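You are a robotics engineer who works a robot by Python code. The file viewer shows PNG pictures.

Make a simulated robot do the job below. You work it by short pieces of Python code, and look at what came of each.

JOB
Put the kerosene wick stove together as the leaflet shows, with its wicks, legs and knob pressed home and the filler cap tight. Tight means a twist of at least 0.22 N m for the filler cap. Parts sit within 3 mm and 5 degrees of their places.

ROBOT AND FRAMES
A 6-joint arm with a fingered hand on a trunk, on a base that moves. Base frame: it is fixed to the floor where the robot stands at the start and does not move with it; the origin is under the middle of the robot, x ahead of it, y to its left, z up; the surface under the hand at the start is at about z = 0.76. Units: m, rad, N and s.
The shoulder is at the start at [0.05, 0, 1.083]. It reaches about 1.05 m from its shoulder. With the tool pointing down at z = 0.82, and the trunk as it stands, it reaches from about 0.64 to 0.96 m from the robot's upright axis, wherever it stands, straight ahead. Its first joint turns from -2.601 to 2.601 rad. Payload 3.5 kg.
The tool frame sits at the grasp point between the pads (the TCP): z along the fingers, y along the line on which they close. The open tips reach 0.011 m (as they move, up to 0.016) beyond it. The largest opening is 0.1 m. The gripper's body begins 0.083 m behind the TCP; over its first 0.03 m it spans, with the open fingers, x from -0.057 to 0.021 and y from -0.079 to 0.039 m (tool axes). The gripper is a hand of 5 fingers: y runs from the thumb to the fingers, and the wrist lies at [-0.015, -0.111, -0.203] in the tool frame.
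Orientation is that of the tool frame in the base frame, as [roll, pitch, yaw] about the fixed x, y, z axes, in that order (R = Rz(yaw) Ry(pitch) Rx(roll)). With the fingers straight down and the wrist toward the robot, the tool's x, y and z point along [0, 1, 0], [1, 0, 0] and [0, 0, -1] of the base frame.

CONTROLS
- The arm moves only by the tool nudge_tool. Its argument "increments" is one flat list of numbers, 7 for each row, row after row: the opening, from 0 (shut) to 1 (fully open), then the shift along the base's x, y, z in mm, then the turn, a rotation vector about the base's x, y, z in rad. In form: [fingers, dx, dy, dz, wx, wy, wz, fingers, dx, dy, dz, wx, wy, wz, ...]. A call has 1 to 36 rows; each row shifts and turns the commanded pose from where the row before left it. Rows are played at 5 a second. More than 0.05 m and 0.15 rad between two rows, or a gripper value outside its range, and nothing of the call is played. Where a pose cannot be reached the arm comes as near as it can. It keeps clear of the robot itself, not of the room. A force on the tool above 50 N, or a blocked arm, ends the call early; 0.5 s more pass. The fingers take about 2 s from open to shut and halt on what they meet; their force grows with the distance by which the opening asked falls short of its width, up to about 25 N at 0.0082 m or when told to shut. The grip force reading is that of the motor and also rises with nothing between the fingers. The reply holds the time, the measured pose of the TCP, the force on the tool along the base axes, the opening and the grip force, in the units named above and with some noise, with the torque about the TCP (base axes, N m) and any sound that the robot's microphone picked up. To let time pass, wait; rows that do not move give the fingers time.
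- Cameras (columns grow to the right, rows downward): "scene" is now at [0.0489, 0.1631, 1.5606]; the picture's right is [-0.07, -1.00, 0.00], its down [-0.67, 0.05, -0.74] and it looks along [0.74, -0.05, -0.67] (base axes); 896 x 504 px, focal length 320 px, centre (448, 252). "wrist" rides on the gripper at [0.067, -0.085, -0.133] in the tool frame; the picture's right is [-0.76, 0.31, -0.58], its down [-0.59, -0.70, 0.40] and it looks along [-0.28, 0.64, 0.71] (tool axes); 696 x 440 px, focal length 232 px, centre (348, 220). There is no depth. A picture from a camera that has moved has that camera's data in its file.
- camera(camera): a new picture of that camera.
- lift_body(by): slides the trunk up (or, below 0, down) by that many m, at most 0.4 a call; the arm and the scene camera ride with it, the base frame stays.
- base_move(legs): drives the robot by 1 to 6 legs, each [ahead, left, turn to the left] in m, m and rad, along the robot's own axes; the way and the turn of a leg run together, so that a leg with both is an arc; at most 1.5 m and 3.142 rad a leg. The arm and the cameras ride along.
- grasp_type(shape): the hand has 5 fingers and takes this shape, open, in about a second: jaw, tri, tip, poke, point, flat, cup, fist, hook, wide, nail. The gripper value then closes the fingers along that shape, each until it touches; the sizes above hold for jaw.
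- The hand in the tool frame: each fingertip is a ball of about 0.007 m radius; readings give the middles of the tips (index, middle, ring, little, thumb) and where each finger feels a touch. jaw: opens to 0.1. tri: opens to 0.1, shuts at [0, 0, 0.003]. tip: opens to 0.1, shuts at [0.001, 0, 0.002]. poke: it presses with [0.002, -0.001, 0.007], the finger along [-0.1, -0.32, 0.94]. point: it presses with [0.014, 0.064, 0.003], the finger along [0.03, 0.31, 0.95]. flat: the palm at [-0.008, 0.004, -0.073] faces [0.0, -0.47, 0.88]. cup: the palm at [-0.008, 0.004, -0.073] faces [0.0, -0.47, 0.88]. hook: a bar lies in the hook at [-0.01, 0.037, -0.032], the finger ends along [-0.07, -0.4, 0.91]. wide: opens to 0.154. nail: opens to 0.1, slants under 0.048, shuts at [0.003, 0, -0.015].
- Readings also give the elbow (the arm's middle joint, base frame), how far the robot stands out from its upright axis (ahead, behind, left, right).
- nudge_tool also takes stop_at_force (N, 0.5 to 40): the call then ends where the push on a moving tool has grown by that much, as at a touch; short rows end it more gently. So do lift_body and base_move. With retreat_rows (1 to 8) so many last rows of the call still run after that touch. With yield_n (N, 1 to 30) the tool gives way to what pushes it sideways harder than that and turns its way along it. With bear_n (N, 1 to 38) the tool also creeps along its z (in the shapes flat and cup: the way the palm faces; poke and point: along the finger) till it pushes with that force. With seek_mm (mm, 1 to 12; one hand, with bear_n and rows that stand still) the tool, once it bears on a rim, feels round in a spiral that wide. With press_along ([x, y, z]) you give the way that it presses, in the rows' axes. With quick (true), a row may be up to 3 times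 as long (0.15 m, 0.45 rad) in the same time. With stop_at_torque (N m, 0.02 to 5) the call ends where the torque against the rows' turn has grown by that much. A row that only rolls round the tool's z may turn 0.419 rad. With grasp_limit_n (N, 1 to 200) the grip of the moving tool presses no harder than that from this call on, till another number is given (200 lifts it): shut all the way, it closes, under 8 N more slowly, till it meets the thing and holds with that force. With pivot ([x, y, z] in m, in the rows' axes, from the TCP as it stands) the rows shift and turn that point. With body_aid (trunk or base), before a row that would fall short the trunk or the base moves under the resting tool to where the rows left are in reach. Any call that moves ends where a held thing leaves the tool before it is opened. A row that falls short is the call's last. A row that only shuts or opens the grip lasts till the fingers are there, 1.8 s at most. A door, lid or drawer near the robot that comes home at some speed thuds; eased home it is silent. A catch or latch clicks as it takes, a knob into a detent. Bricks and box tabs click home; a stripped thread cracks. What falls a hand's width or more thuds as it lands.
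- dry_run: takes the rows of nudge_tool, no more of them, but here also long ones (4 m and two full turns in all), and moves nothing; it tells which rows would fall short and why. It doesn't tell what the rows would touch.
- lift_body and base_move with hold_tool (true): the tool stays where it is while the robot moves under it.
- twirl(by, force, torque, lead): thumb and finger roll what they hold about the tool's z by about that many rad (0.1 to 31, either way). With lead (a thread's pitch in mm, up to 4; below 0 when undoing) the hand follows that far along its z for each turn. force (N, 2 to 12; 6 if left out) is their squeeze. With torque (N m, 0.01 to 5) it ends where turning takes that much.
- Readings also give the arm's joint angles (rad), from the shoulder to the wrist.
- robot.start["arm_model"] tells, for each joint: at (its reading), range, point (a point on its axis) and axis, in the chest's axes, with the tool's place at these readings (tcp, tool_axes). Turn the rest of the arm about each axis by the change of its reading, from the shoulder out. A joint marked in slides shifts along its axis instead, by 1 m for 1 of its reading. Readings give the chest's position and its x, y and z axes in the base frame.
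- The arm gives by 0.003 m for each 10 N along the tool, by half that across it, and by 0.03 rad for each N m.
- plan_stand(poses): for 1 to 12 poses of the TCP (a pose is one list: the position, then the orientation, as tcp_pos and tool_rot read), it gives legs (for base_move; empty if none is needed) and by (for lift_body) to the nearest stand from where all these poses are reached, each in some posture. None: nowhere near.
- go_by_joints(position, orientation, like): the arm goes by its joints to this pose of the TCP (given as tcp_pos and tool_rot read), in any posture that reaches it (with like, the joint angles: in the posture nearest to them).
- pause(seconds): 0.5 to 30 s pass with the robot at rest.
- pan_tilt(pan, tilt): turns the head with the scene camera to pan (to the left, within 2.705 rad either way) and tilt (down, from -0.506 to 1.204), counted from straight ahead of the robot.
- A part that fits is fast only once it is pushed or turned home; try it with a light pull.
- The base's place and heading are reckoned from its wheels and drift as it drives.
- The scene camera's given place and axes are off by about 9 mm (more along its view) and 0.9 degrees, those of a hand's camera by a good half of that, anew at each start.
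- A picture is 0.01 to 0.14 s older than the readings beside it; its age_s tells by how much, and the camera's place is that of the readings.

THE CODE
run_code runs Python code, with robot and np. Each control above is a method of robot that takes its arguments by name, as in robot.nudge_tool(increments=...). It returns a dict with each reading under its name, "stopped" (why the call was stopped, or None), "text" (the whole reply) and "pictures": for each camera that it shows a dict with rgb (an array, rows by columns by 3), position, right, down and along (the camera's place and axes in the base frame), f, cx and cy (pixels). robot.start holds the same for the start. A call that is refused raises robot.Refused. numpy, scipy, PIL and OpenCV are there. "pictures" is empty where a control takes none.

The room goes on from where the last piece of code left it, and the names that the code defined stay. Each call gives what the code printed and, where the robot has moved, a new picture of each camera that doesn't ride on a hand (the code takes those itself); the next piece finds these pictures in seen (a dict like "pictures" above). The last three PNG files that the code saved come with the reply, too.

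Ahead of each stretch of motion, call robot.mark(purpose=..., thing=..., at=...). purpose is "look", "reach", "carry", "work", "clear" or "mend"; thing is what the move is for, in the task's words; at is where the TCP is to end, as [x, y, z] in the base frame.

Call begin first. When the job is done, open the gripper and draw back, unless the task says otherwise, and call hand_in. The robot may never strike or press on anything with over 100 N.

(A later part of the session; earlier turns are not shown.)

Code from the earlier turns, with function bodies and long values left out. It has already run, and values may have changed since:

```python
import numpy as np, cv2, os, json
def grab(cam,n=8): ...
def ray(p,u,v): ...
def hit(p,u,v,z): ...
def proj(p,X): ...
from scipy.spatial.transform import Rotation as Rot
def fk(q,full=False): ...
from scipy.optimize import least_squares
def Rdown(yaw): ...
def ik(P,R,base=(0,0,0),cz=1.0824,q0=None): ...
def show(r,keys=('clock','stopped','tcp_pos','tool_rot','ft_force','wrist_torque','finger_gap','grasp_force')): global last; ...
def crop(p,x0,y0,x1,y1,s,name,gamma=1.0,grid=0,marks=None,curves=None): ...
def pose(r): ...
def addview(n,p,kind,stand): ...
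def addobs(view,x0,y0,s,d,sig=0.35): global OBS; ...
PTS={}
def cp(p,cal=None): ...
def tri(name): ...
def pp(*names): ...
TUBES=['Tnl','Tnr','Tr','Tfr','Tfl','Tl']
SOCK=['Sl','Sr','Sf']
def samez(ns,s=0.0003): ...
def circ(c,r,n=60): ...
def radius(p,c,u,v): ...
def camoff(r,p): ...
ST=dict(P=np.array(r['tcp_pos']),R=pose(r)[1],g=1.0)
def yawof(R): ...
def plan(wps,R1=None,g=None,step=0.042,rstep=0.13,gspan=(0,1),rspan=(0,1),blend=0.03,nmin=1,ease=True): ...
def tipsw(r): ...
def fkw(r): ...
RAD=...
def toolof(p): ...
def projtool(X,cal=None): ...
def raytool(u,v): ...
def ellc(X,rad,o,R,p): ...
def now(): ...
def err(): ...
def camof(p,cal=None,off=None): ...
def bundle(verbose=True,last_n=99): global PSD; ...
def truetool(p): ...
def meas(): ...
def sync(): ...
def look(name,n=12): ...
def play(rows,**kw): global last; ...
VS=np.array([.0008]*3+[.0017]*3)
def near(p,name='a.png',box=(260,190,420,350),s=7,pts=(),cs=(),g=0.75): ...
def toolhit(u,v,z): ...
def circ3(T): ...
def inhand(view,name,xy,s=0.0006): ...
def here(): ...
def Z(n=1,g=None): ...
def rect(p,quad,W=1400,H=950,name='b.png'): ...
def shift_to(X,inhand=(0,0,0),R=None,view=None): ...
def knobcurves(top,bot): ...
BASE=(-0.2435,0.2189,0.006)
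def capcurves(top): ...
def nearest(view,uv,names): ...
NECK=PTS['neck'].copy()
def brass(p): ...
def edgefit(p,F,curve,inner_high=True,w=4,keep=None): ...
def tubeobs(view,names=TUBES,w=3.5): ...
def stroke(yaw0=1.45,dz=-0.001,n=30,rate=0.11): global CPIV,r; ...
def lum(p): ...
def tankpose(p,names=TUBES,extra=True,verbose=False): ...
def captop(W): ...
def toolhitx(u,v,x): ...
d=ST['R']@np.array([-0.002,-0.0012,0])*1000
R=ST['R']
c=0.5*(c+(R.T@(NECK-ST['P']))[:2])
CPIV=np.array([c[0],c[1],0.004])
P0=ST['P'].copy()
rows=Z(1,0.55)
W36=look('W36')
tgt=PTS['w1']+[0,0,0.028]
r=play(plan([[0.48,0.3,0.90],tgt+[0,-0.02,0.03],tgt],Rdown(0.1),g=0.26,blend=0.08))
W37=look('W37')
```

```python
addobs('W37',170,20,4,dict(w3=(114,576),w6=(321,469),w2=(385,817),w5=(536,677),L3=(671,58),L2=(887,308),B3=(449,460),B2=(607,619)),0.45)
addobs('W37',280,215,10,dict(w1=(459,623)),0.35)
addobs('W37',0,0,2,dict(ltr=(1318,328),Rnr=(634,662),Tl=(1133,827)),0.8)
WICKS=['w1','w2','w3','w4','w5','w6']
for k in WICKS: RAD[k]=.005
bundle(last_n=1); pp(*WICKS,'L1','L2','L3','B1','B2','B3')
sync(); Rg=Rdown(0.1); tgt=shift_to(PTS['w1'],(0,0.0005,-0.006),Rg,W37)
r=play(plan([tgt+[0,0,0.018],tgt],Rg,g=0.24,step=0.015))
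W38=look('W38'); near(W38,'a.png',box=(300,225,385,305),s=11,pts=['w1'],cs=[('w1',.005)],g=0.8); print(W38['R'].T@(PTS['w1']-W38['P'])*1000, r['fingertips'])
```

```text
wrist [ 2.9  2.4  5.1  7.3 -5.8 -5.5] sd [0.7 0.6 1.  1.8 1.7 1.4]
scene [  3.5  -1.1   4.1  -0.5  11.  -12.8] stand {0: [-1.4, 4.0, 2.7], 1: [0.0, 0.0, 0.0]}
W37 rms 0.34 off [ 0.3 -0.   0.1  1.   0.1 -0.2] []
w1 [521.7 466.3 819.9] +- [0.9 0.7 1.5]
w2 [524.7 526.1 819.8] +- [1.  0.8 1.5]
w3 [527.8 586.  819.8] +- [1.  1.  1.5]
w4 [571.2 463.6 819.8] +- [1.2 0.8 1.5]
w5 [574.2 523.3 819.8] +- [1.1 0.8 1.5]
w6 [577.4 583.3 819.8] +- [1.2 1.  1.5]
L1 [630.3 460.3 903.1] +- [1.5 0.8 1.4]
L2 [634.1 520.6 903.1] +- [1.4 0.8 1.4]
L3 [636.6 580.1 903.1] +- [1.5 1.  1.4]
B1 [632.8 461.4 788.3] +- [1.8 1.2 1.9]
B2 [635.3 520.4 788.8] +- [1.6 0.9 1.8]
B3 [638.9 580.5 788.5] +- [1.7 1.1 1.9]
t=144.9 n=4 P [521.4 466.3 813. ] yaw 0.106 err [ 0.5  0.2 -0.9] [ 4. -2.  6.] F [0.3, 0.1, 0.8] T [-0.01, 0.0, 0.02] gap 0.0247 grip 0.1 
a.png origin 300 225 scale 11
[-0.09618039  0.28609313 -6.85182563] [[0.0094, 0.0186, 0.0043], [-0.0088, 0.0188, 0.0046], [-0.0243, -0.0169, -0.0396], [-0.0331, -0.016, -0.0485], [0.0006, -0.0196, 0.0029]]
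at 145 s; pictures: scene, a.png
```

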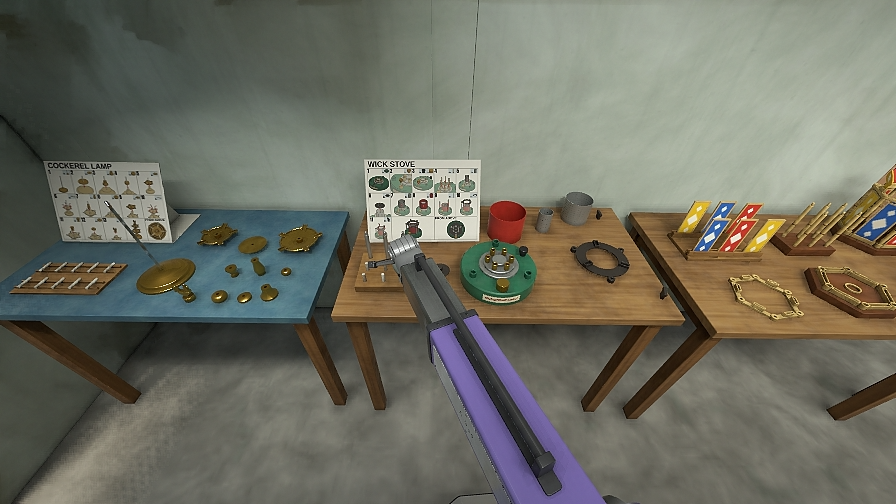

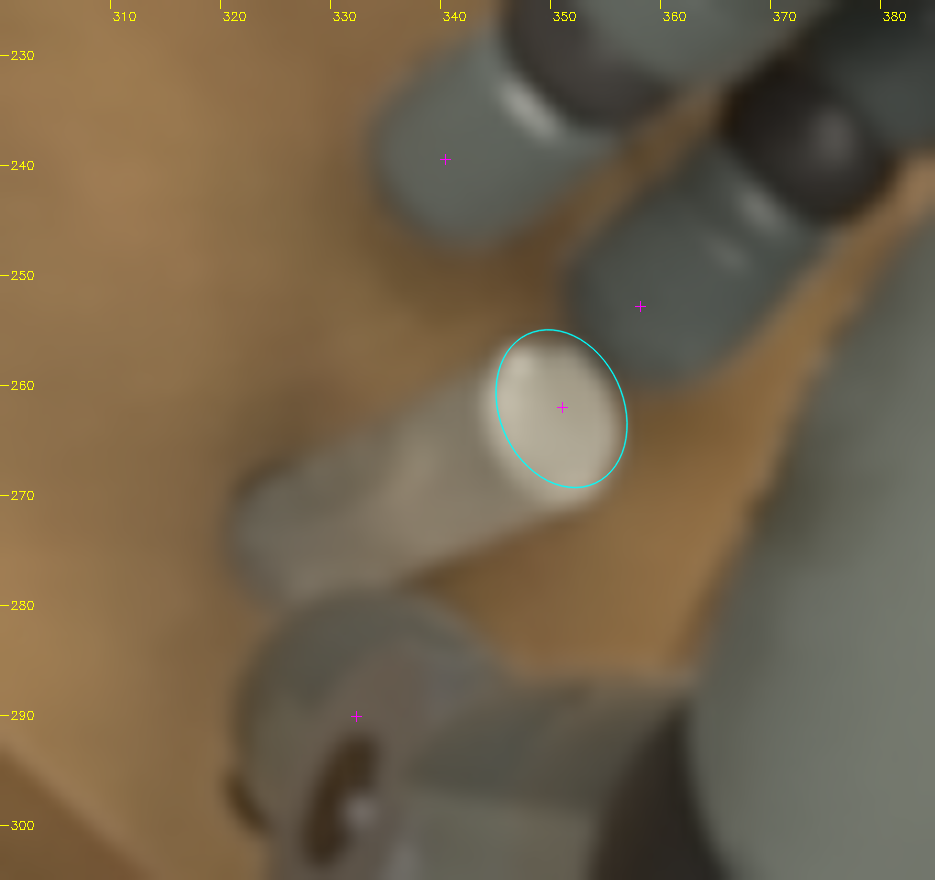

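```python
r=play(Z(1,0),grasp_limit_n=12); print(r['fingertips'])
W39=look('W39'); near(W39,'a.png',box=(300,225,385,305),s=11,pts=['w1'],cs=[('w1',.005)],g=0.8);
```

```text
t=146.5 n=1 P [520.9 466.6 812.9] yaw 0.107 err [ 0.   0.5 -1. ] [ 4. -3.  7.] F [-0.6, -0.3, 0.2] T [0.0, 0.0, 0.01] gap 0.0048 grip 0.1 
     mean force : [0.0, 0.08, 0.0]
[[0.0093, 0.0083, 0.0034], [-0.008, 0.0078, 0.0048], [-0.0243, -0.0169, -0.0396], [-0.0331, -0.016, -0.0485], [-0.0008, -0.0134, 0.0031]]
a.png origin 300 225 scale 11
at 146 s; pictures: scene, a.png
```

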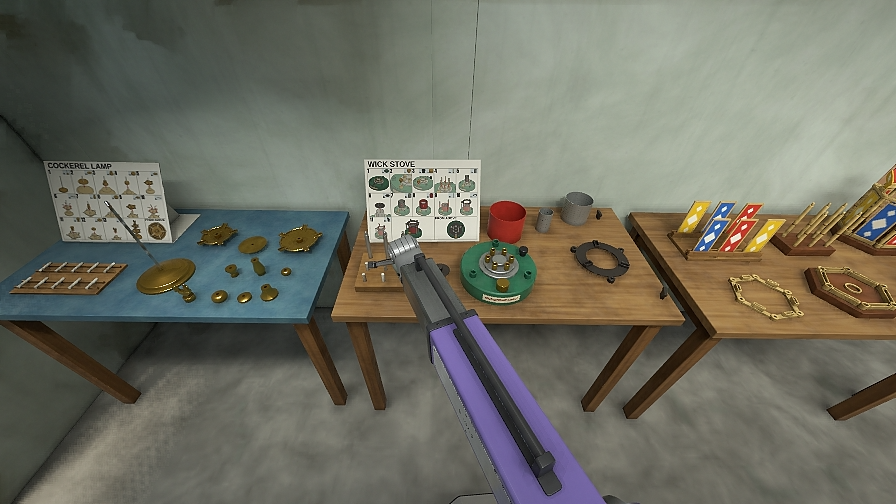

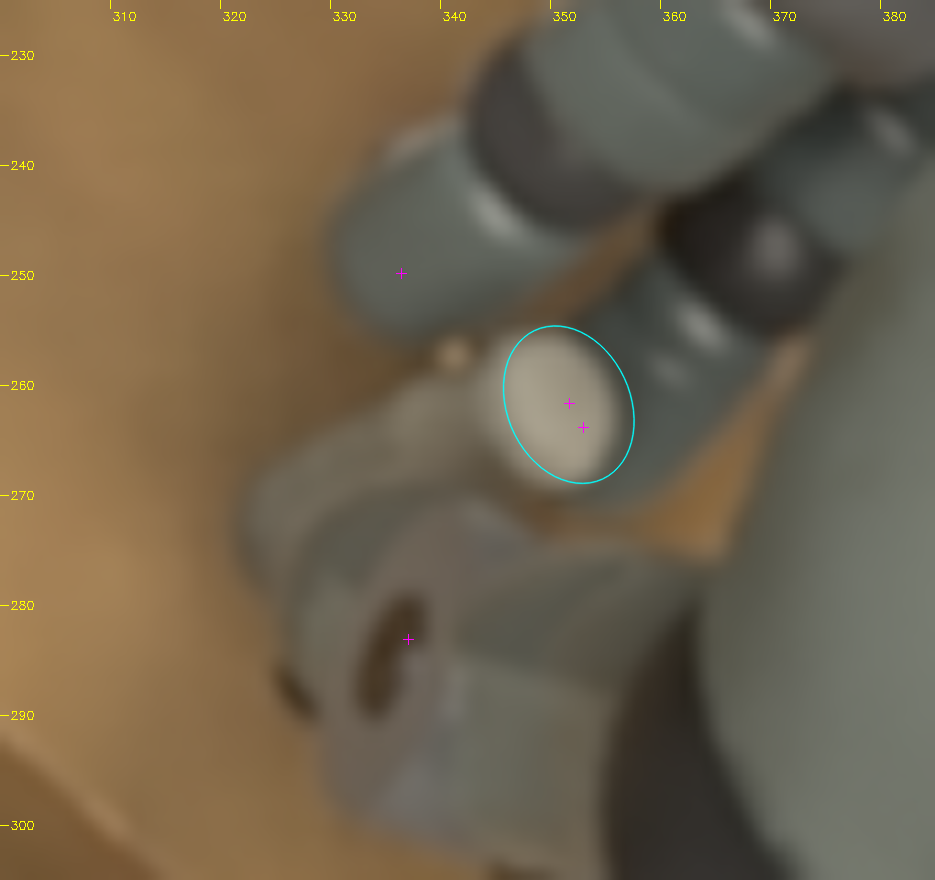

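```python
r=play(Z(3,0)); print(r['fingertips'])
W40=look('W40'); near(W40,'a.png',box=(300,225,385,305),s=11,pts=['w1'],cs=[('w1',.005)],g=0.8);
```

```text
t=147.6 n=3 P [520.9 466.7 812.8] yaw 0.107 err [-0.   0.6 -1.1] [ 4. -3.  7.] F [0.1, -0.2, 0.1] T [0.03, 0.0, 0.01] gap 0.003 grip 9.3 
     mean force : [-0.19, 0.02, -0.17]
     touch : [[0.0037, 0.0047, 0.0018], [-0.0049, 0.0026, 0.0031], None, None, [0.0007, -0.0029, 0.003]]
[[0.0076, 0.0055, 0.002], [-0.0082, 0.0058, 0.0026], [-0.0247, -0.0189, -0.0491], [-0.0312, -0.0184, -0.0589], [0.0015, -0.0086, 0.0019]]
a.png origin 300 225 scale 11
at 148 s; pictures: scene, a.png
```

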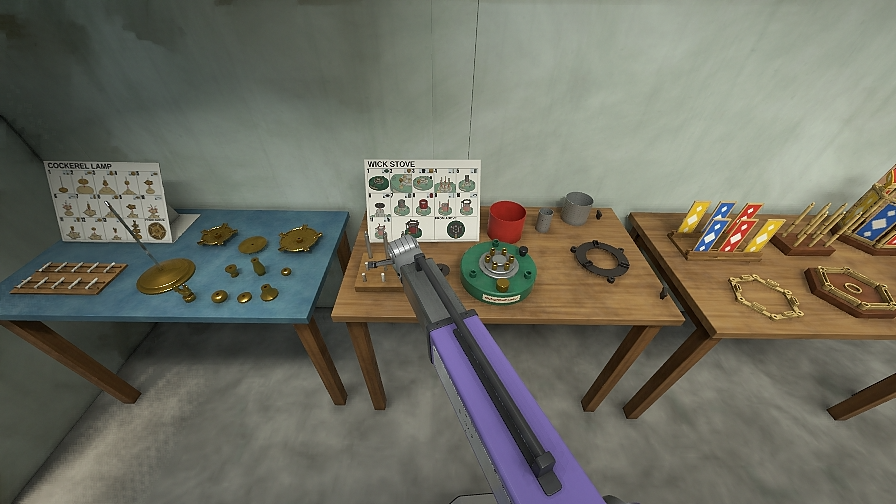

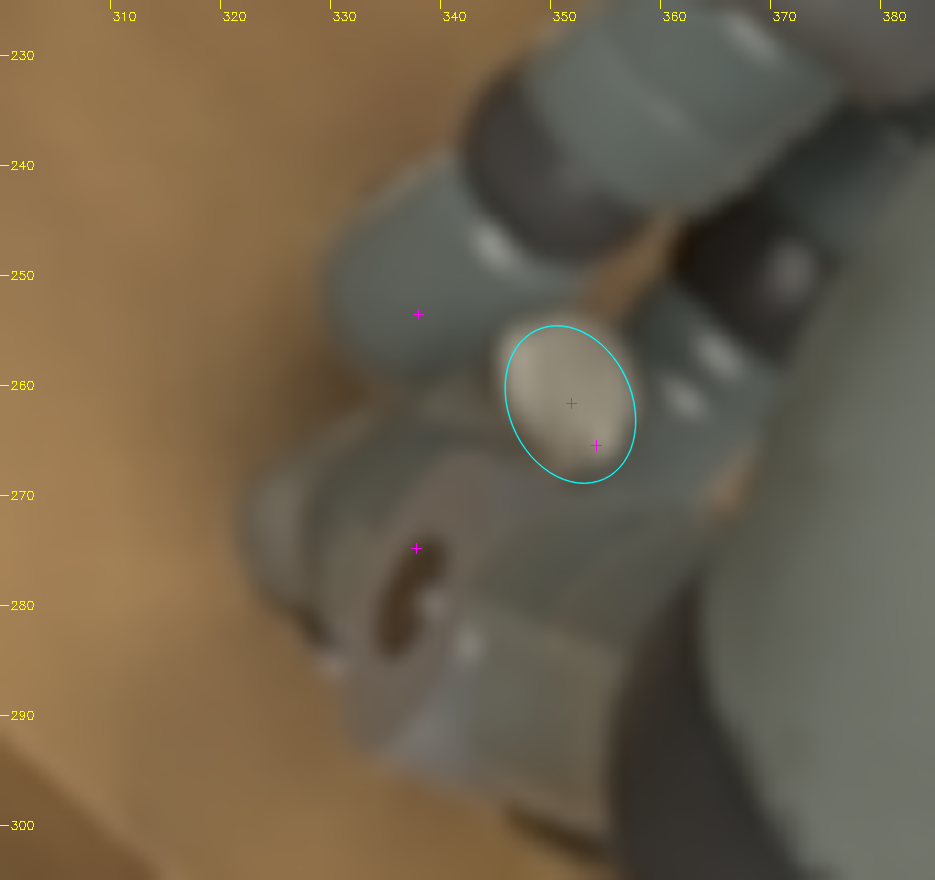

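```python
robot.mark(purpose='carry',thing='wick 1 into its tube',at=[0.578,0.129,0.882])
sync(); P0=ST['P'].copy(); Rp=Rdown(-0.1); tgt=PTS['Tfr']+[0,0,0.062]-Rp@np.array([-0.0003,0.0016,0])
rows=plan([P0+[0,0,0.026]],step=0.011,ease=False); P00=ST['P'].copy(); ST['P']=P0+[0,0,0.026]
rows+=plan([P0+[0,0,0.11],[tgt[0]-0.005,tgt[1]+0.04,0.94],tgt],Rp,blend=0.06); ST['P']=P00
r=play(rows); print(r['fingertips'])
W41=look('W41',20); near(W41,'a.png',box=(280,235,375,310),s=13,pts=['Tfr'],cs=[('Tfr',.0083)],g=0.7)
crop(W41,0,0,696,440,2,'b.png',0.8,50,marks=[proj(cp(W41),PTS[k]) for k in TUBES+SOCK]);
```

```text
t=152.0 n=15 P [575.5 128.6 921.5] yaw -0.100 err [-1.1 -0.7  1.1] [-4. -3.  0.] F [-0.1, 0.1, -0.1] T [-0.02, 0.0, 0.02] gap 0.0008 grip 12.0 
     touch : [[0.0054, 0.0048, 0.0025], [-0.0042, 0.0038, 0.0044], None, None, [0.0008, -0.0008, 0.0019]]
[[0.0096, 0.007, 0.0018], [-0.0087, 0.0023, 0.0038], [-0.0233, -0.02, -0.0541], [-0.032, -0.0168, -0.0628], [0.0009, -0.0074, 0.0026]]
a.png origin 280 235 scale 13
b.png origin 0 0 scale 2
at 152 s; pictures: scene, a.png, b.png
```

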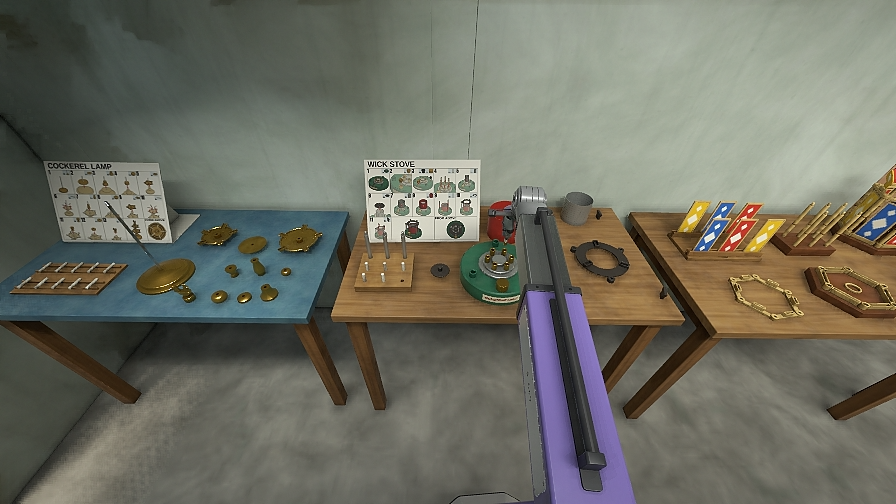

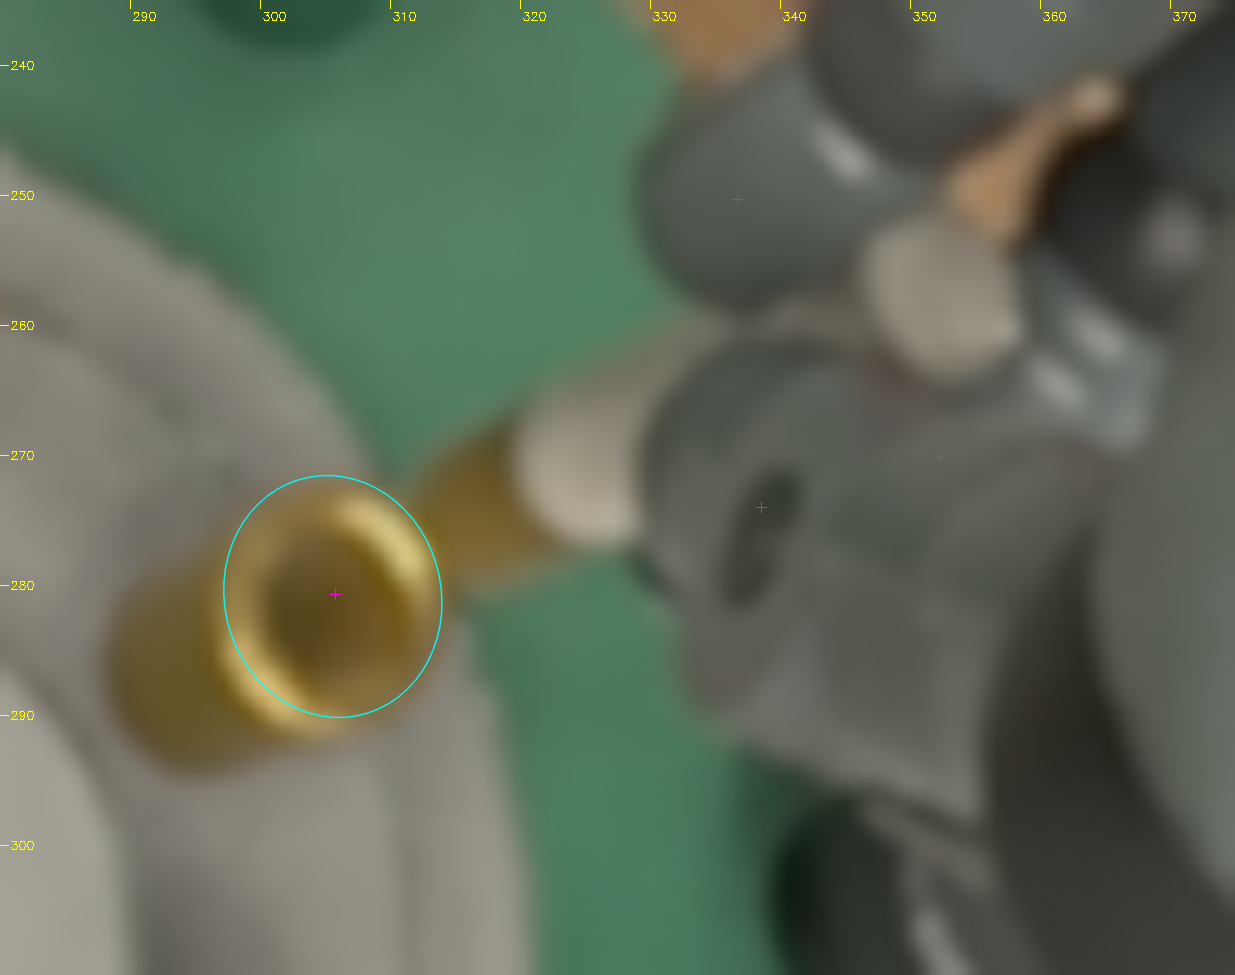

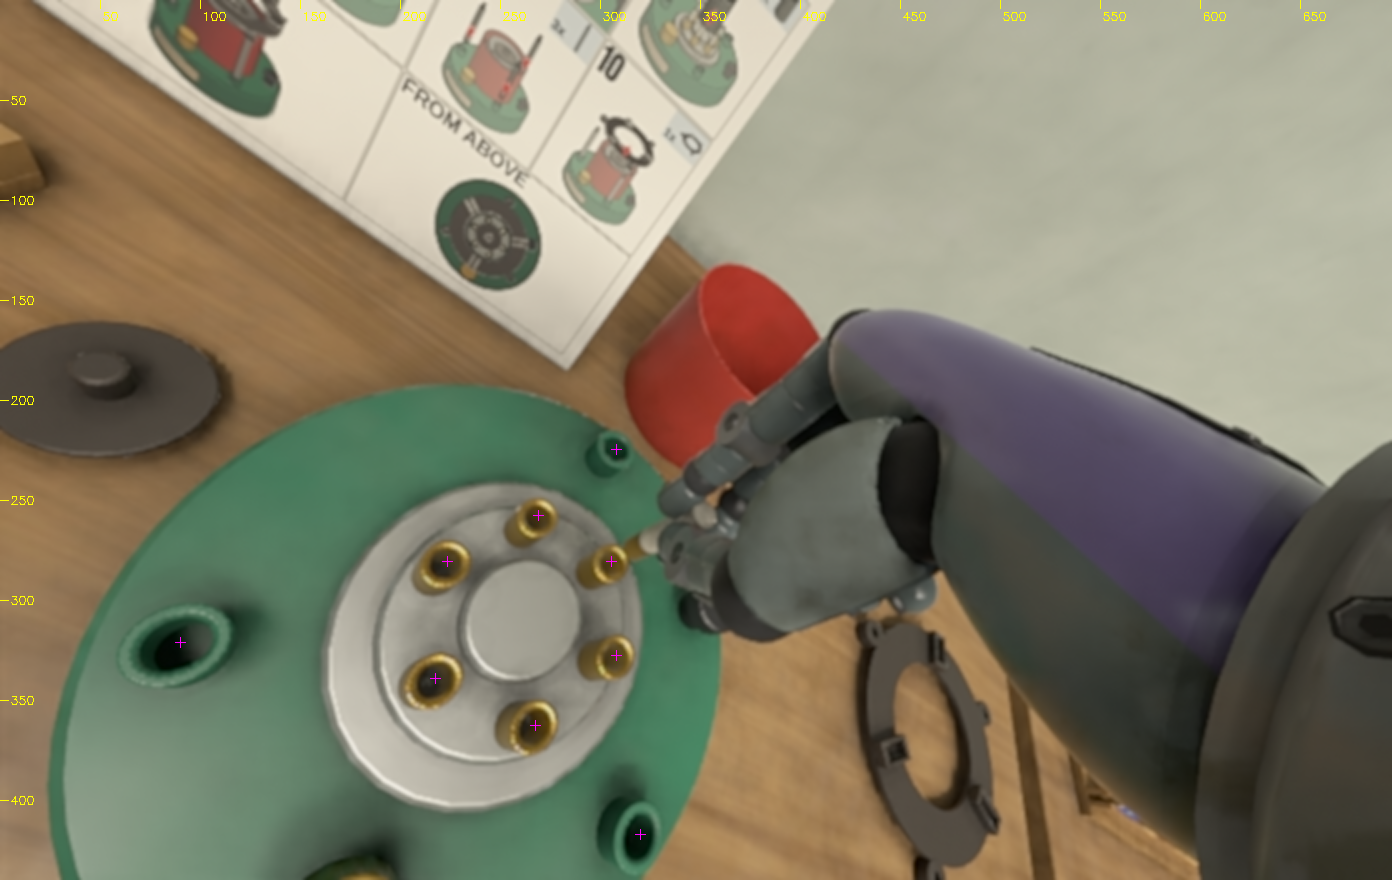

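```python
tankpose(W41,verbose=True); T,R=truetool(W41)
top=toolhit(352.4,258.0,-0.0068); print('top',top*1000)
for z in(.028,.030,.032): print('ferrule top',(toolhit(325.2,271,z)*1000).round(1))
for z in(.042,.044,.046,.048,.05): print('bottom',(toolhit(316.4,274.8,z)*1000).round(1))
def cylcurves(top,bot,r=.005,zs=(0,1)):
    return [projtool(circ(top+(bot-top)*t,r)) for t in zs]
crop(W41,295,245,365,295,18,'a.png',0.7,10,curves=cylcurves(top,top+[0,0,.052],zs=(0,36/52,1)))
S41=grab('scene',16); addview('S41',S41,'scene',1); q=cp(S41)
crop(S41,485,215,530,275,16,'b.png',0.7,10,marks=[proj(q,T+R@(top+[0,0,z])) for z in(0,.036,.052)]+[proj(q,PTS[k]) for k in TUBES])
print('tube in tool',R.T@(PTS['Tfr']-T)*1000)
```

```text
off [ 0.6  0.4 -0.4  0.9  2.2 -1.6] med res mm 0.11
top [ 0.02909072  3.63788109 -6.8       ]
ferrule top [ 1.   2.4 28. ]
ferrule top [ 0.2  3.5 30. ]
ferrule top [-0.5  4.6 32. ]
bottom [ 1.4  2.4 42. ]
bottom [ 0.7  3.4 44. ]
bottom [-0.   4.4 46. ]
bottom [-0.7  5.4 48. ]
bottom [-1.4  6.4 50. ]
a.png origin 295 245 scale 18
b.png origin 485 215 scale 16
tube in tool [ 0.31175593  2.37173206 62.45741381]
at 152 s; pictures: a.png, b.png
```

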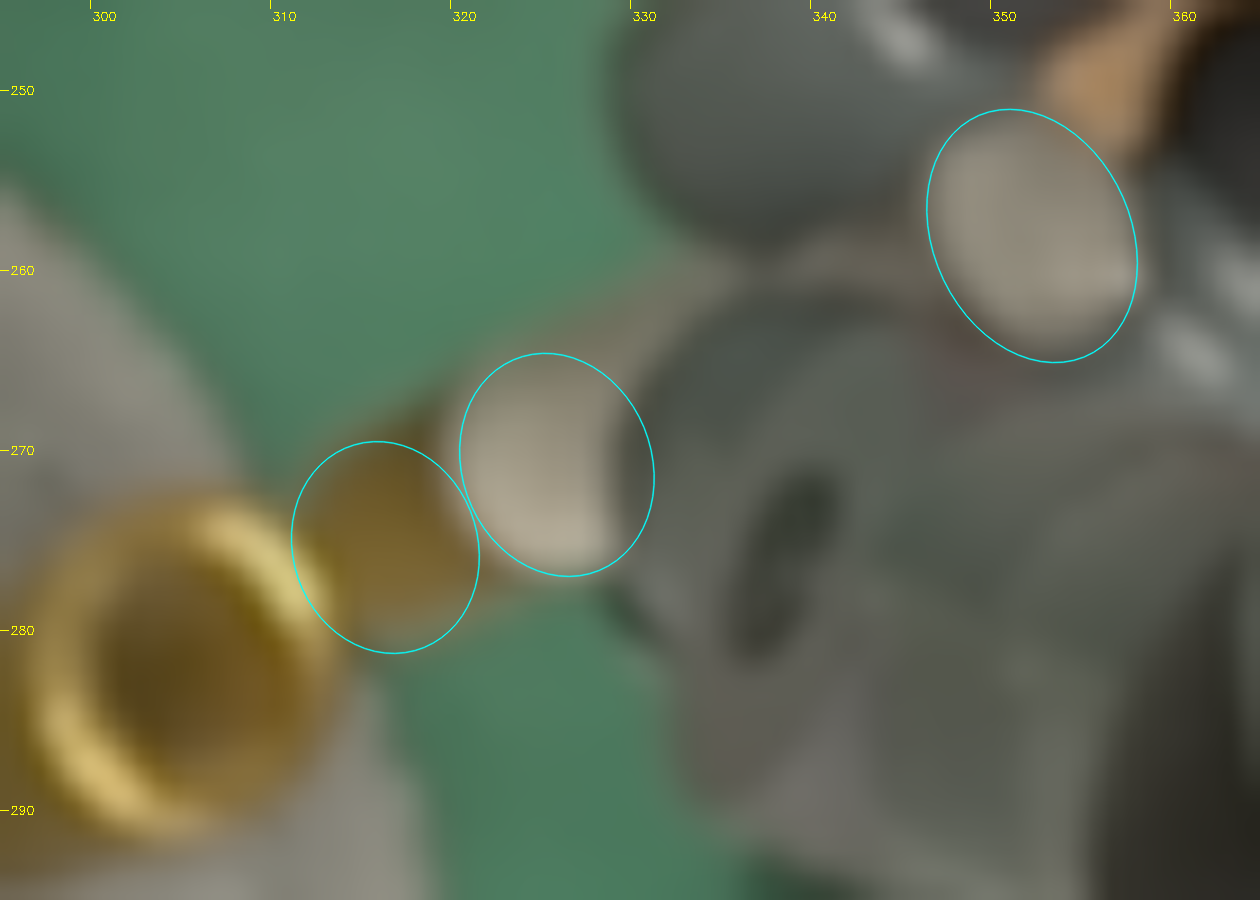

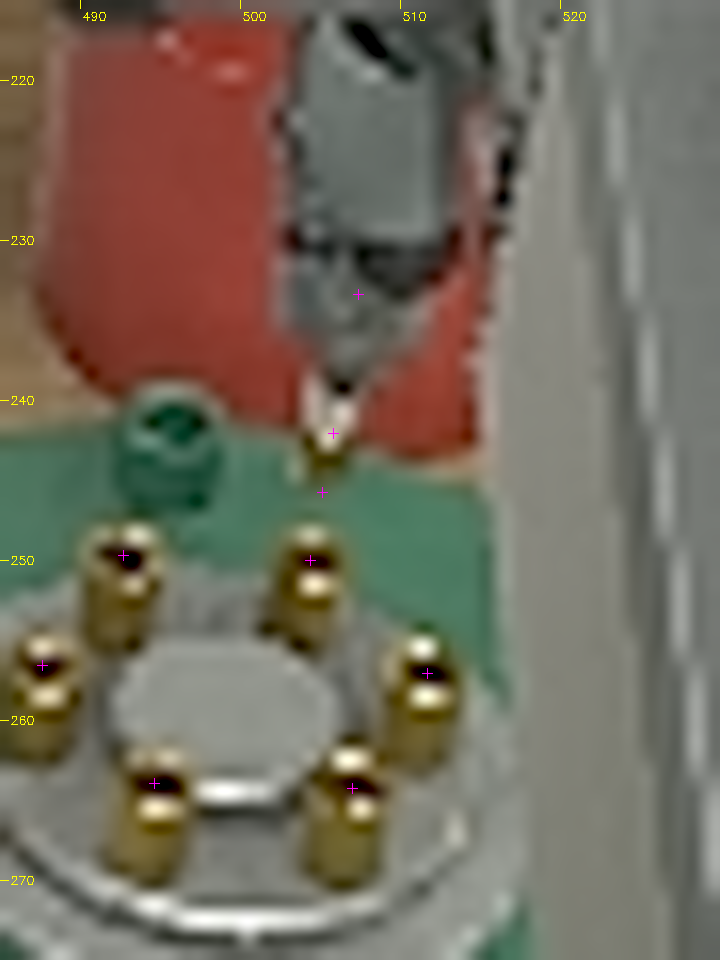

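```python
bot=np.array([0.0003,0.0039,0.045])
sync(); tgt=shift_to(PTS['Tfr'],bot,view=W41)
r=play(plan([tgt+[0,0,0.004]],step=0.007,ease=False))
W42=look('W42',16); tankpose(W42,verbose=True); T,R=truetool(W42); print('tube - tip',(R.T@(PTS['Tfr']-T)-bot)*1000)
q=cp(W42); crop(W42,295,245,365,295,14,'a.png',0.7,10,curves=cylcurves(top,bot)+[proj(q,circ(PTS['Tfr'],.008))]);
```

```text
t=152.7 n=2 P [575.1 130.  907.6] yaw -0.100 err [ 1.1  1.3 -0.5] [-0. -1. -0.] F [-0.9, -0.5, 0.2] T [0.0, 0.0, -0.05] gap 0.0008 grip 11.6 
     touch : [[0.0054, 0.0053, 0.0012], [-0.0041, 0.0041, 0.0046], None, None, [0.0017, -0.0013, 0.0026]]
off [-0.4  0.6 -1.   0.7  1.4 -1. ] med res mm 0.10
tube - tip [-1.50689594 -0.2441008   3.00574281]
a.png origin 295 245 scale 14
at 153 s; pictures: scene, a.png
```

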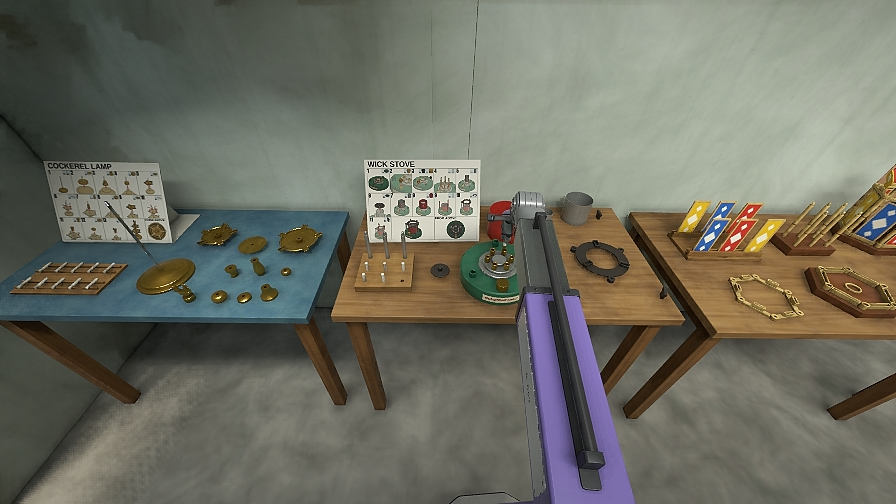

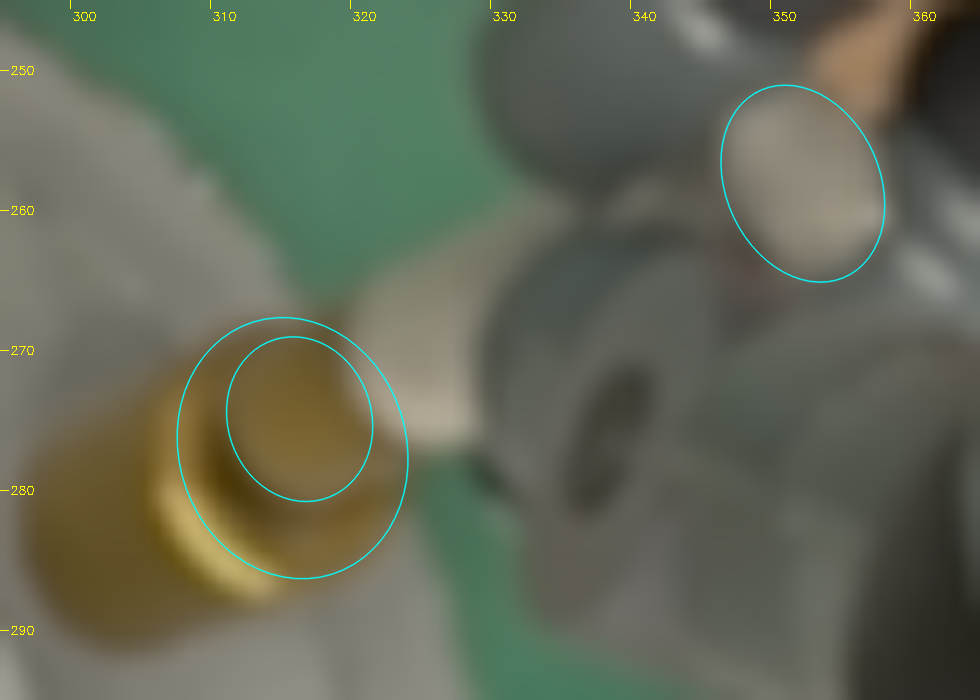

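```python
robot.mark(purpose='work',thing='press wick 1 home',at=[0.575,0.129,0.882])
d=R@np.array([-0.0012,-0.0005,0])*1000
r=play([[0,d[0],d[1],-1,0,0,0]]+[[0,0,0,-3.5,0,0,0]]*9,stop_at_force=9); print(r['fingertips'])
W43=look('W43',12); T,R=truetool(W43); print('tube - tip',(R.T@(PTS['Tfr']-T)-bot)*1000)
q=cp(W43); crop(W43,295,240,370,295,14,'a.png',0.7,10,curves=cylcurves(top,bot)+[proj(q,circ(PTS['Tfr'],.0085))]);
```

```text
t=155.0 n=10 P [573.4 129.4 877.7] yaw -0.100 err [-0.   1.8  2.1] [-0. -2. -1.] F [1.6, -0.2, 5.4] T [0.02, 0.0, -0.01] gap 0.0004 grip 11.5 
     touch : [[0.0042, 0.0062, 0.0019], [-0.0051, 0.0045, 0.0023], None, None, [-0.0001, 0.0002, 0.0017]]
     heard : snap
[[0.0096, 0.007, 0.0018], [-0.0102, 0.003, 0.002], [-0.0233, -0.02, -0.0541], [-0.032, -0.0168, -0.0628], [-0.0001, -0.006, 0.0021]]
tube - tip [ -0.24070458   0.75948416 -25.76887566]
a.png origin 295 240 scale 14
at 155 s; pictures: scene, a.png
```

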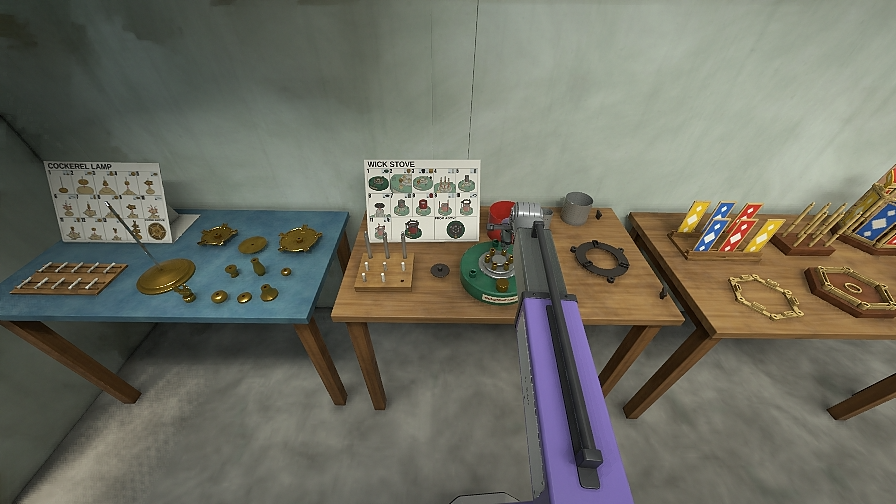

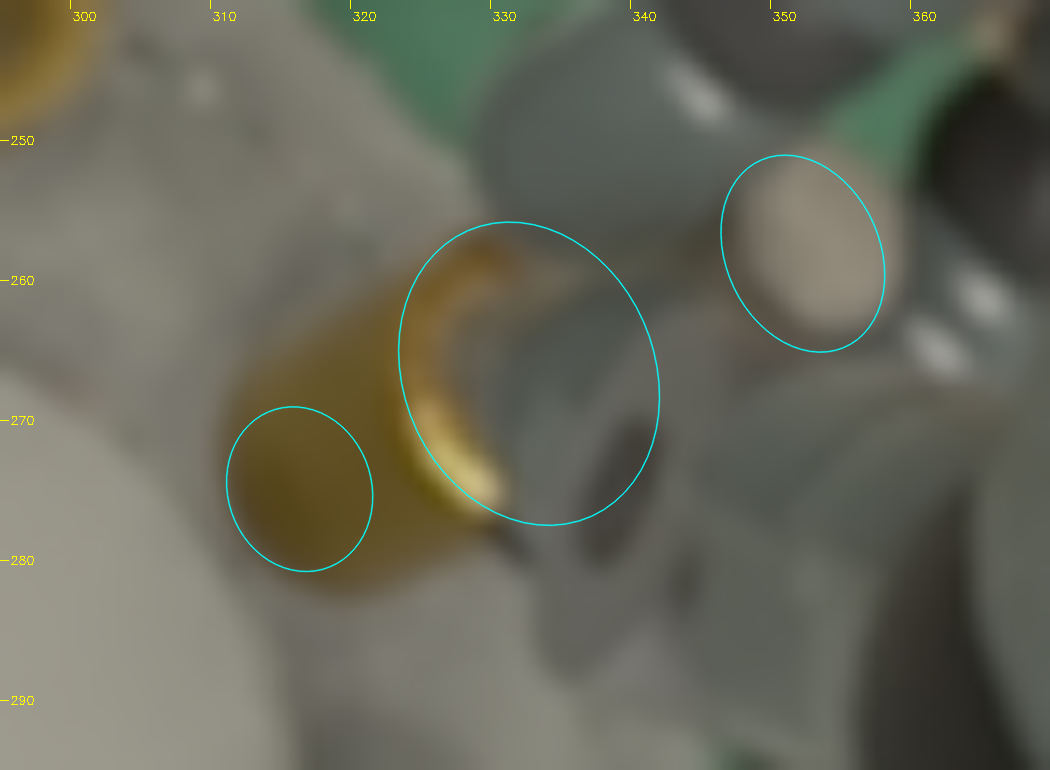

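```python
r=play([[0,0,0,2.5,0,0,0]]*2+Z(2))
def release(g,thing,up=0.03,first=None):
    global r
    sync(); P0=ST['P'].copy(); robot.mark(purpose='clear',thing=thing,at=[float(x) for x in P0+[0,0,up]])
    rows=Z(1,first or g); ST['g']=first or g
    r=play(rows+plan([P0+[0,0,up]],g=g,step=0.02))
if r['mean force'][2]<-1.5:
    release(0.2,'wick 1',0.025)
    W44=look('W44'); tankpose(W44,verbose=True); q=cp(W44)
    crop(W44,280,235,375,305,11,'a.png',0.7,10,curves=[proj(q,circ(PTS['Tfr'],.0085)),proj(q,circ(PTS['Tfr']+[0,0,.0265],.005))])
    robot.mark(purpose='reach',thing='wick 2',at=[0.525,0.526,0.814])
    tgt=PTS['w2']+[0,0,0.026]
    r=play(plan([[0.55,0.22,0.925],[0.525,0.49,0.88],tgt],Rdown(0.1),g=0.24,blend=0.08))
    W45=look('W45'); near(W45,'b.png',box=(280,215,390,315),s=9,pts=['w2'],cs=[('w2',.005)],g=0.8);
```

```text
t=155.8 n=4 P [573.2 129.8 878.9] yaw -0.100 err [-0.1  2.2 -1.7] [-0.  1. -0.] F [-0.6, -0.3, -3.3] T [0.02, 0.03, -0.01] gap 0.0 grip 12.4 
     mean force : [-0.27, -0.53, -3.01]
     touch : [[0.0039, 0.006, 0.002], [-0.0051, 0.0056, 0.0], None, None, [-0.0001, 0.0006, 0.002]]
t=157.5 n=3 P [573.8 129.9 903.9] yaw -0.099 err [0.5 0.1 0.1] [ 0. -2.  1.] F [0.6, -0.2, -0.6] T [-0.01, 0.03, 0.0] gap 0.0207 grip 0.0 
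off [ 0.1 -0.5 -0.4  3.7  2.7 -1.5] med res mm 0.09
a.png origin 280 235 scale 11
t=161.0 n=12 P [525.8 528.2 845.1] yaw 0.096 err [ 1.2  2.  -0.7] [ 2.  5. -4.] F [-0.3, 0.1, -0.4] T [-0.04, 0.0, -0.01] gap 0.0232 grip 0.0 
b.png origin 280 215 scale 9
at 161 s; pictures: scene, a.png, b.png
```

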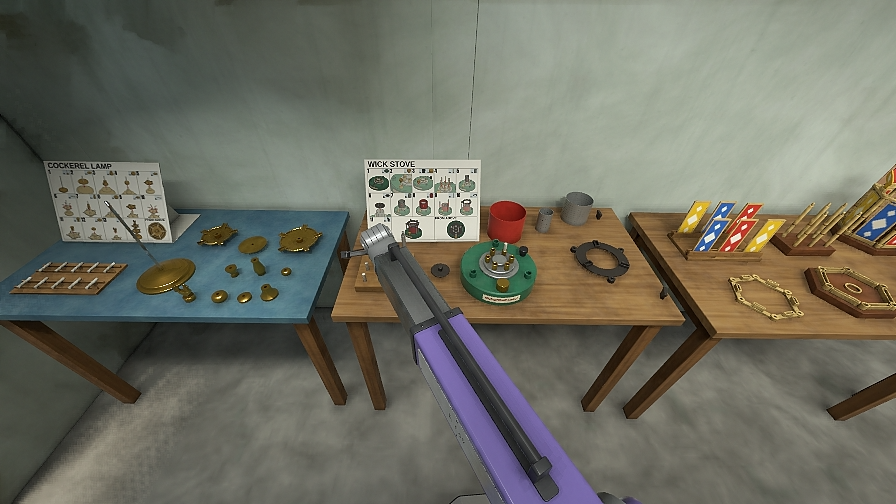

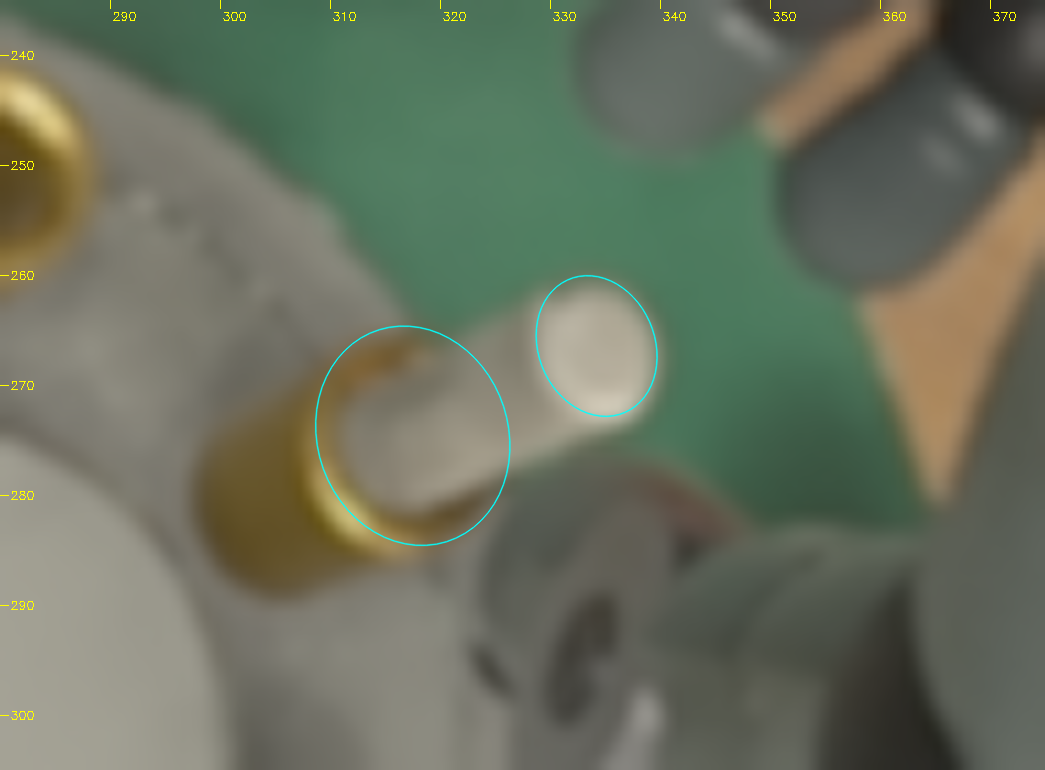

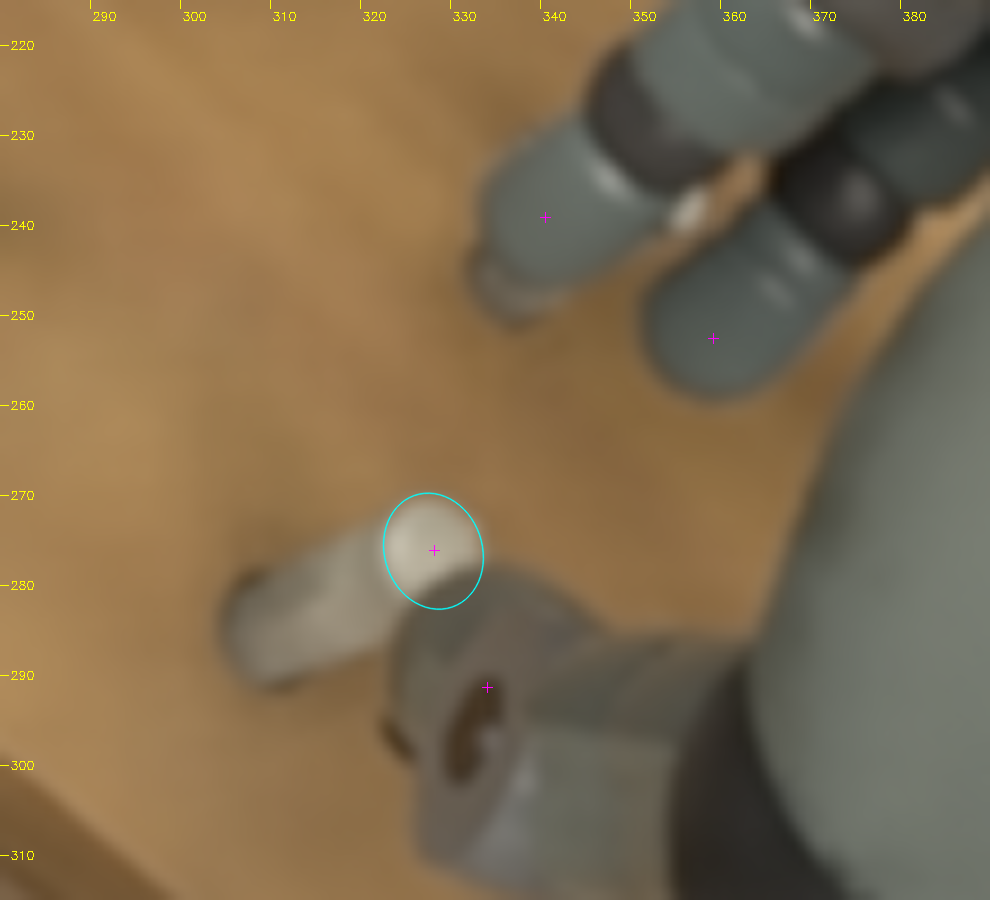

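```python
def fitcircle(p,X,rad,F,sel,w=(4,2.5),gmin=4,inner_high=True,n=73):
    X=np.array(X,float); q=cp(p)
    for ww in w:
        c=proj(q,circ(X,rad,n)); e,ok,g,nn=edgefit(p,F,c,inner_high,w=ww); ok&=(g>gmin)&sel(nn,e)
        if ok.sum()<8: return None,0,9
        P3=np.array([hit(q,*uv,X[2]) for uv in e[ok]])
        s=least_squares(lambda x:(np.linalg.norm(P3[:,:2]-x,axis=1)-rad)*1000,X[:2],loss='cauchy',f_scale=0.25,x_scale=1e-3); X[:2]=s.x
    return X,int(ok.sum()),float(np.median(np.abs(s.fun)))
def wicktop(p,X):
    return fitcircle(p,X,.0049,p['f32'][...,2],lambda n,e:(n[:,1]<0.35))
print(wicktop(W45,PTS['w2']),PTS['w2']); print(wicktop(W37,PTS['w1']),PTS['w1'],wicktop(W38,PTS['w1']))
VN=[45]
def nextlook(n=12):
    VN[0]+=1; return look('W%d'%VN[0],n)
def path(legs):
    """several plan() pieces played as one"""
    keep=dict(ST); rows=[]
    for a,kw in legs:
        rs=plan(a,**kw); rows+=rs
        for row in rs: ST['P']=ST['P']+np.array(row[1:4])/1000; ST['R']=Rot.from_rotvec(row[4:7]).as_matrix()@ST['R']
        ST['g']=rs[-1][0]
    ST.update(keep); return rows
def pickwick(k,W,yaw,tube,yawp,num):
    global r,WG,WH,TOPZ
    X,n,res=wicktop(W,PTS[k]); print('wick seen',(X-PTS[k])*1000,n,round(res,2)); assert n>15 and res<0.4 and np.linalg.norm(X-PTS[k])<0.004
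    sync(); Rg=Rdown(yaw); tgt=shift_to(X,(0,0.0012,-0.0065),Rg,W)
    r=play(plan([tgt+[0,0,0.018],tgt],Rg,g=0.22,step=0.015))
    WG=nextlook(8); X,n,res=wicktop(WG,X); c=WG['R'].T@(X-WG['P']); print('wick in tool',(c*1000).round(1),n,round(res,2)); TOPZ=c[2]
    assert n>15 and res<0.4 and np.linalg.norm(c[:2]-[0,0.001])<0.004
    e=np.array([c[0],c[1]-0.001,0]); d=WG['R']@e*1000
    r=play(([[0.15,d[0],d[1],0,0,0,0]] if np.linalg.norm(e)>0.0012 else [])+Z(1,0)+Z(3,0),grasp_limit_n=11)
    if r['grasp_force']<6: r=play(Z(2,0))
    assert all(r['touch'][i] is not None for i in(0,1,4))
    robot.mark(purpose='carry',thing='wick %d into its tube'%num,at=[float(x) for x in PTS[tube]+[0,0,0.02]])
    sync(); P0=ST['P'].copy(); Rp=Rdown(yawp); tgt=PTS[tube]+[0,0,0.045+0.011]-Rp@np.array([0.0003,0.0035,0])
    rows=path([([P0+[0,0,0.024]],dict(step=0.012,ease=False)),([P0+[-0.01,0,0.125],[tgt[0]-0.003,tgt[1]+0.02,0.948],tgt],dict(R1=Rp,blend=0.05,rspan=(0.2,0.9)))])
    r=play(rows); print(r['fingertips'])
    WH=nextlook(20); hoverpic(WH,tube)
def tankpose(p,names=TUBES,verbose=False,skip=()):
    F=brass(p); off=np.zeros(6); R0=.0084
    for it,w in enumerate((6,4,2.5)):
        p['off']=off; q=cp(p); E=[]
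        for k in names:
            if k in skip or k in FILLED: continue
            X=PTS[k]-[0,0,.0004]; c=proj(q,circ(X,R0,73)); e,ok,g,n=edgefit(p,F,c,w=w)
            dn=proj(q,X-[0,0,.01])-proj(q,X); ln=np.linalg.norm(dn); dn/=ln
            ok&=((n@dn)<0.05)&(g>0.4*np.median(g))&(e[:,0]>3)&(e[:,1]>3)&(e[:,0]<693)&(e[:,1]<437)
            if ok.sum()>5: E.append((X,e[ok]))
        def f(x):
            o,R=camof(p,None,x); out=[x/VS*1.5]
            for X,e in E:
                d=np.c_[(e-[p['cx'],p['cy']])/p['f'],np.ones(len(e))]@R.T; P3=o+d*((X[2]-o[2])/d[:,2])[:,None]
                out.append((np.linalg.norm(P3[:,:2]-X[:2],axis=1)-R0)/0.0004)
            return np.concatenate(out)
        s=least_squares(f,off,x_scale=1e-3,loss='cauchy',f_scale=1.0); off=s.x
    p['off']=off
    if verbose: print('   off',(off*1000).round(1),'med res mm %.2f'%(np.median(np.abs(s.fun[6:]))*0.4),len(s.fun)-6)
FILLED=['Tfr']
def hoverpic(W,tube,top=None,bot=None):
    tankpose(W,verbose=True); T,R=truetool(W); q=cp(W); print('tube in tool',(R.T@(PTS[tube]-T)*1000).round(1))
    top=np.array([0,0.0036,TOPZ]) if top is None else top; bot=top+[0,0,.052] if bot is None else bot
    crop(W,295,245,365,295,18,'a.png',0.7,5,curves=[projtool(circ(top,.005)),projtool(circ(top+(bot-top)*36.8/52,.005)),projtool(circ(bot,.005)),proj(q,circ(PTS[tube],.0084))])
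    print('drawn top',projtool(top).round(1),'ferrule',projtool(top+(bot-top)*36.8/52).round(1),'bot',projtool(bot).round(1))
pickwick('w2',W45,0.1,'Tfl',-0.1,2)
```

```text
(array([0.52424331, 0.525836  , 0.81982368]), 43, 0.08179994523402259) [0.52466828 0.52612325 0.81982368]
(array([0.52116038, 0.46583997, 0.81988811]), 46, 0.13880863948450595) [0.5216556  0.46625644 0.81988811] (array([0.52063406, 0.46640394, 0.81988811]), 46, 0.10881382716984014)
wick seen [-0.42496755 -0.28725332  0.        ] 43 0.08
t=162.1 n=4 P [523.1 523.6 815. ] yaw 0.105 err [ 0.1 -2.1  1.6] [ 0. -3.  5.] F [-0.7, 0.5, 0.1] T [0.01, 0.02, 0.05] gap 0.0227 grip 0.1 
wick in tool [ 2.3  0.7 -4.9] 46 0.12
t=164.4 n=5 P [523.3 526.7 814.6] yaw 0.104 err [ 0.7 -1.3  1.3] [ 1. -3.  4.] F [0.7, 0.1, -0.8] T [-0.01, 0.0, 0.01] gap 0.0087 grip 5.1 
     mean force : [0.03, -0.15, 0.43]
     touch : [[0.0041, 0.0027, 0.002], None, None, None, [0.0002, -0.0047, 0.0024]]
t=165.4 n=2 P [523.2 526.7 814.6] yaw 0.104 err [ 0.7 -1.3  1.3] [ 1. -3.  4.] F [0.1, 0.2, 0.2] T [-0.02, -0.02, 0.01] gap 0.0041 grip 7.9 
     mean force : [-0.05, 0.23, 0.11]
     touch : [[0.0045, 0.004, 0.0012], [-0.0041, 0.0042, 0.0035], None, None, [0.0002, -0.0026, 0.0021]]
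t=169.7 n=16 P [575.4 166.9 916.7] yaw -0.103 err [-2.4 -0.4  2.3] [ 1.  2. -3.] F [-0.5, 0.2, -0.1] T [0.0, -0.02, 0.02] gap 0.0004 grip 7.5 
     touch : [[0.0054, 0.005, 0.0014], [-0.0041, 0.0036, 0.0026], None, None, [-0.0005, -0.0019, 0.0018]]
[[0.0091, 0.0068, 0.0021], [-0.0089, 0.006, 0.0032], [-0.0235, -0.0189, -0.0549], [-0.0324, -0.017, -0.0634], [-0.0011, -0.0071, 0.0023]]
   off [ 0.2 -1.2  1.2 13.   0.2  1.4] med res mm 0.21 188
tube in tool [-0.4  5.8 58.6]
a.png origin 295 245 scale 18
drawn top [350.8 258.9] ferrule [324.3 271.6] bot [315.4 275.9]
at 170 s; pictures: scene, a.png
```

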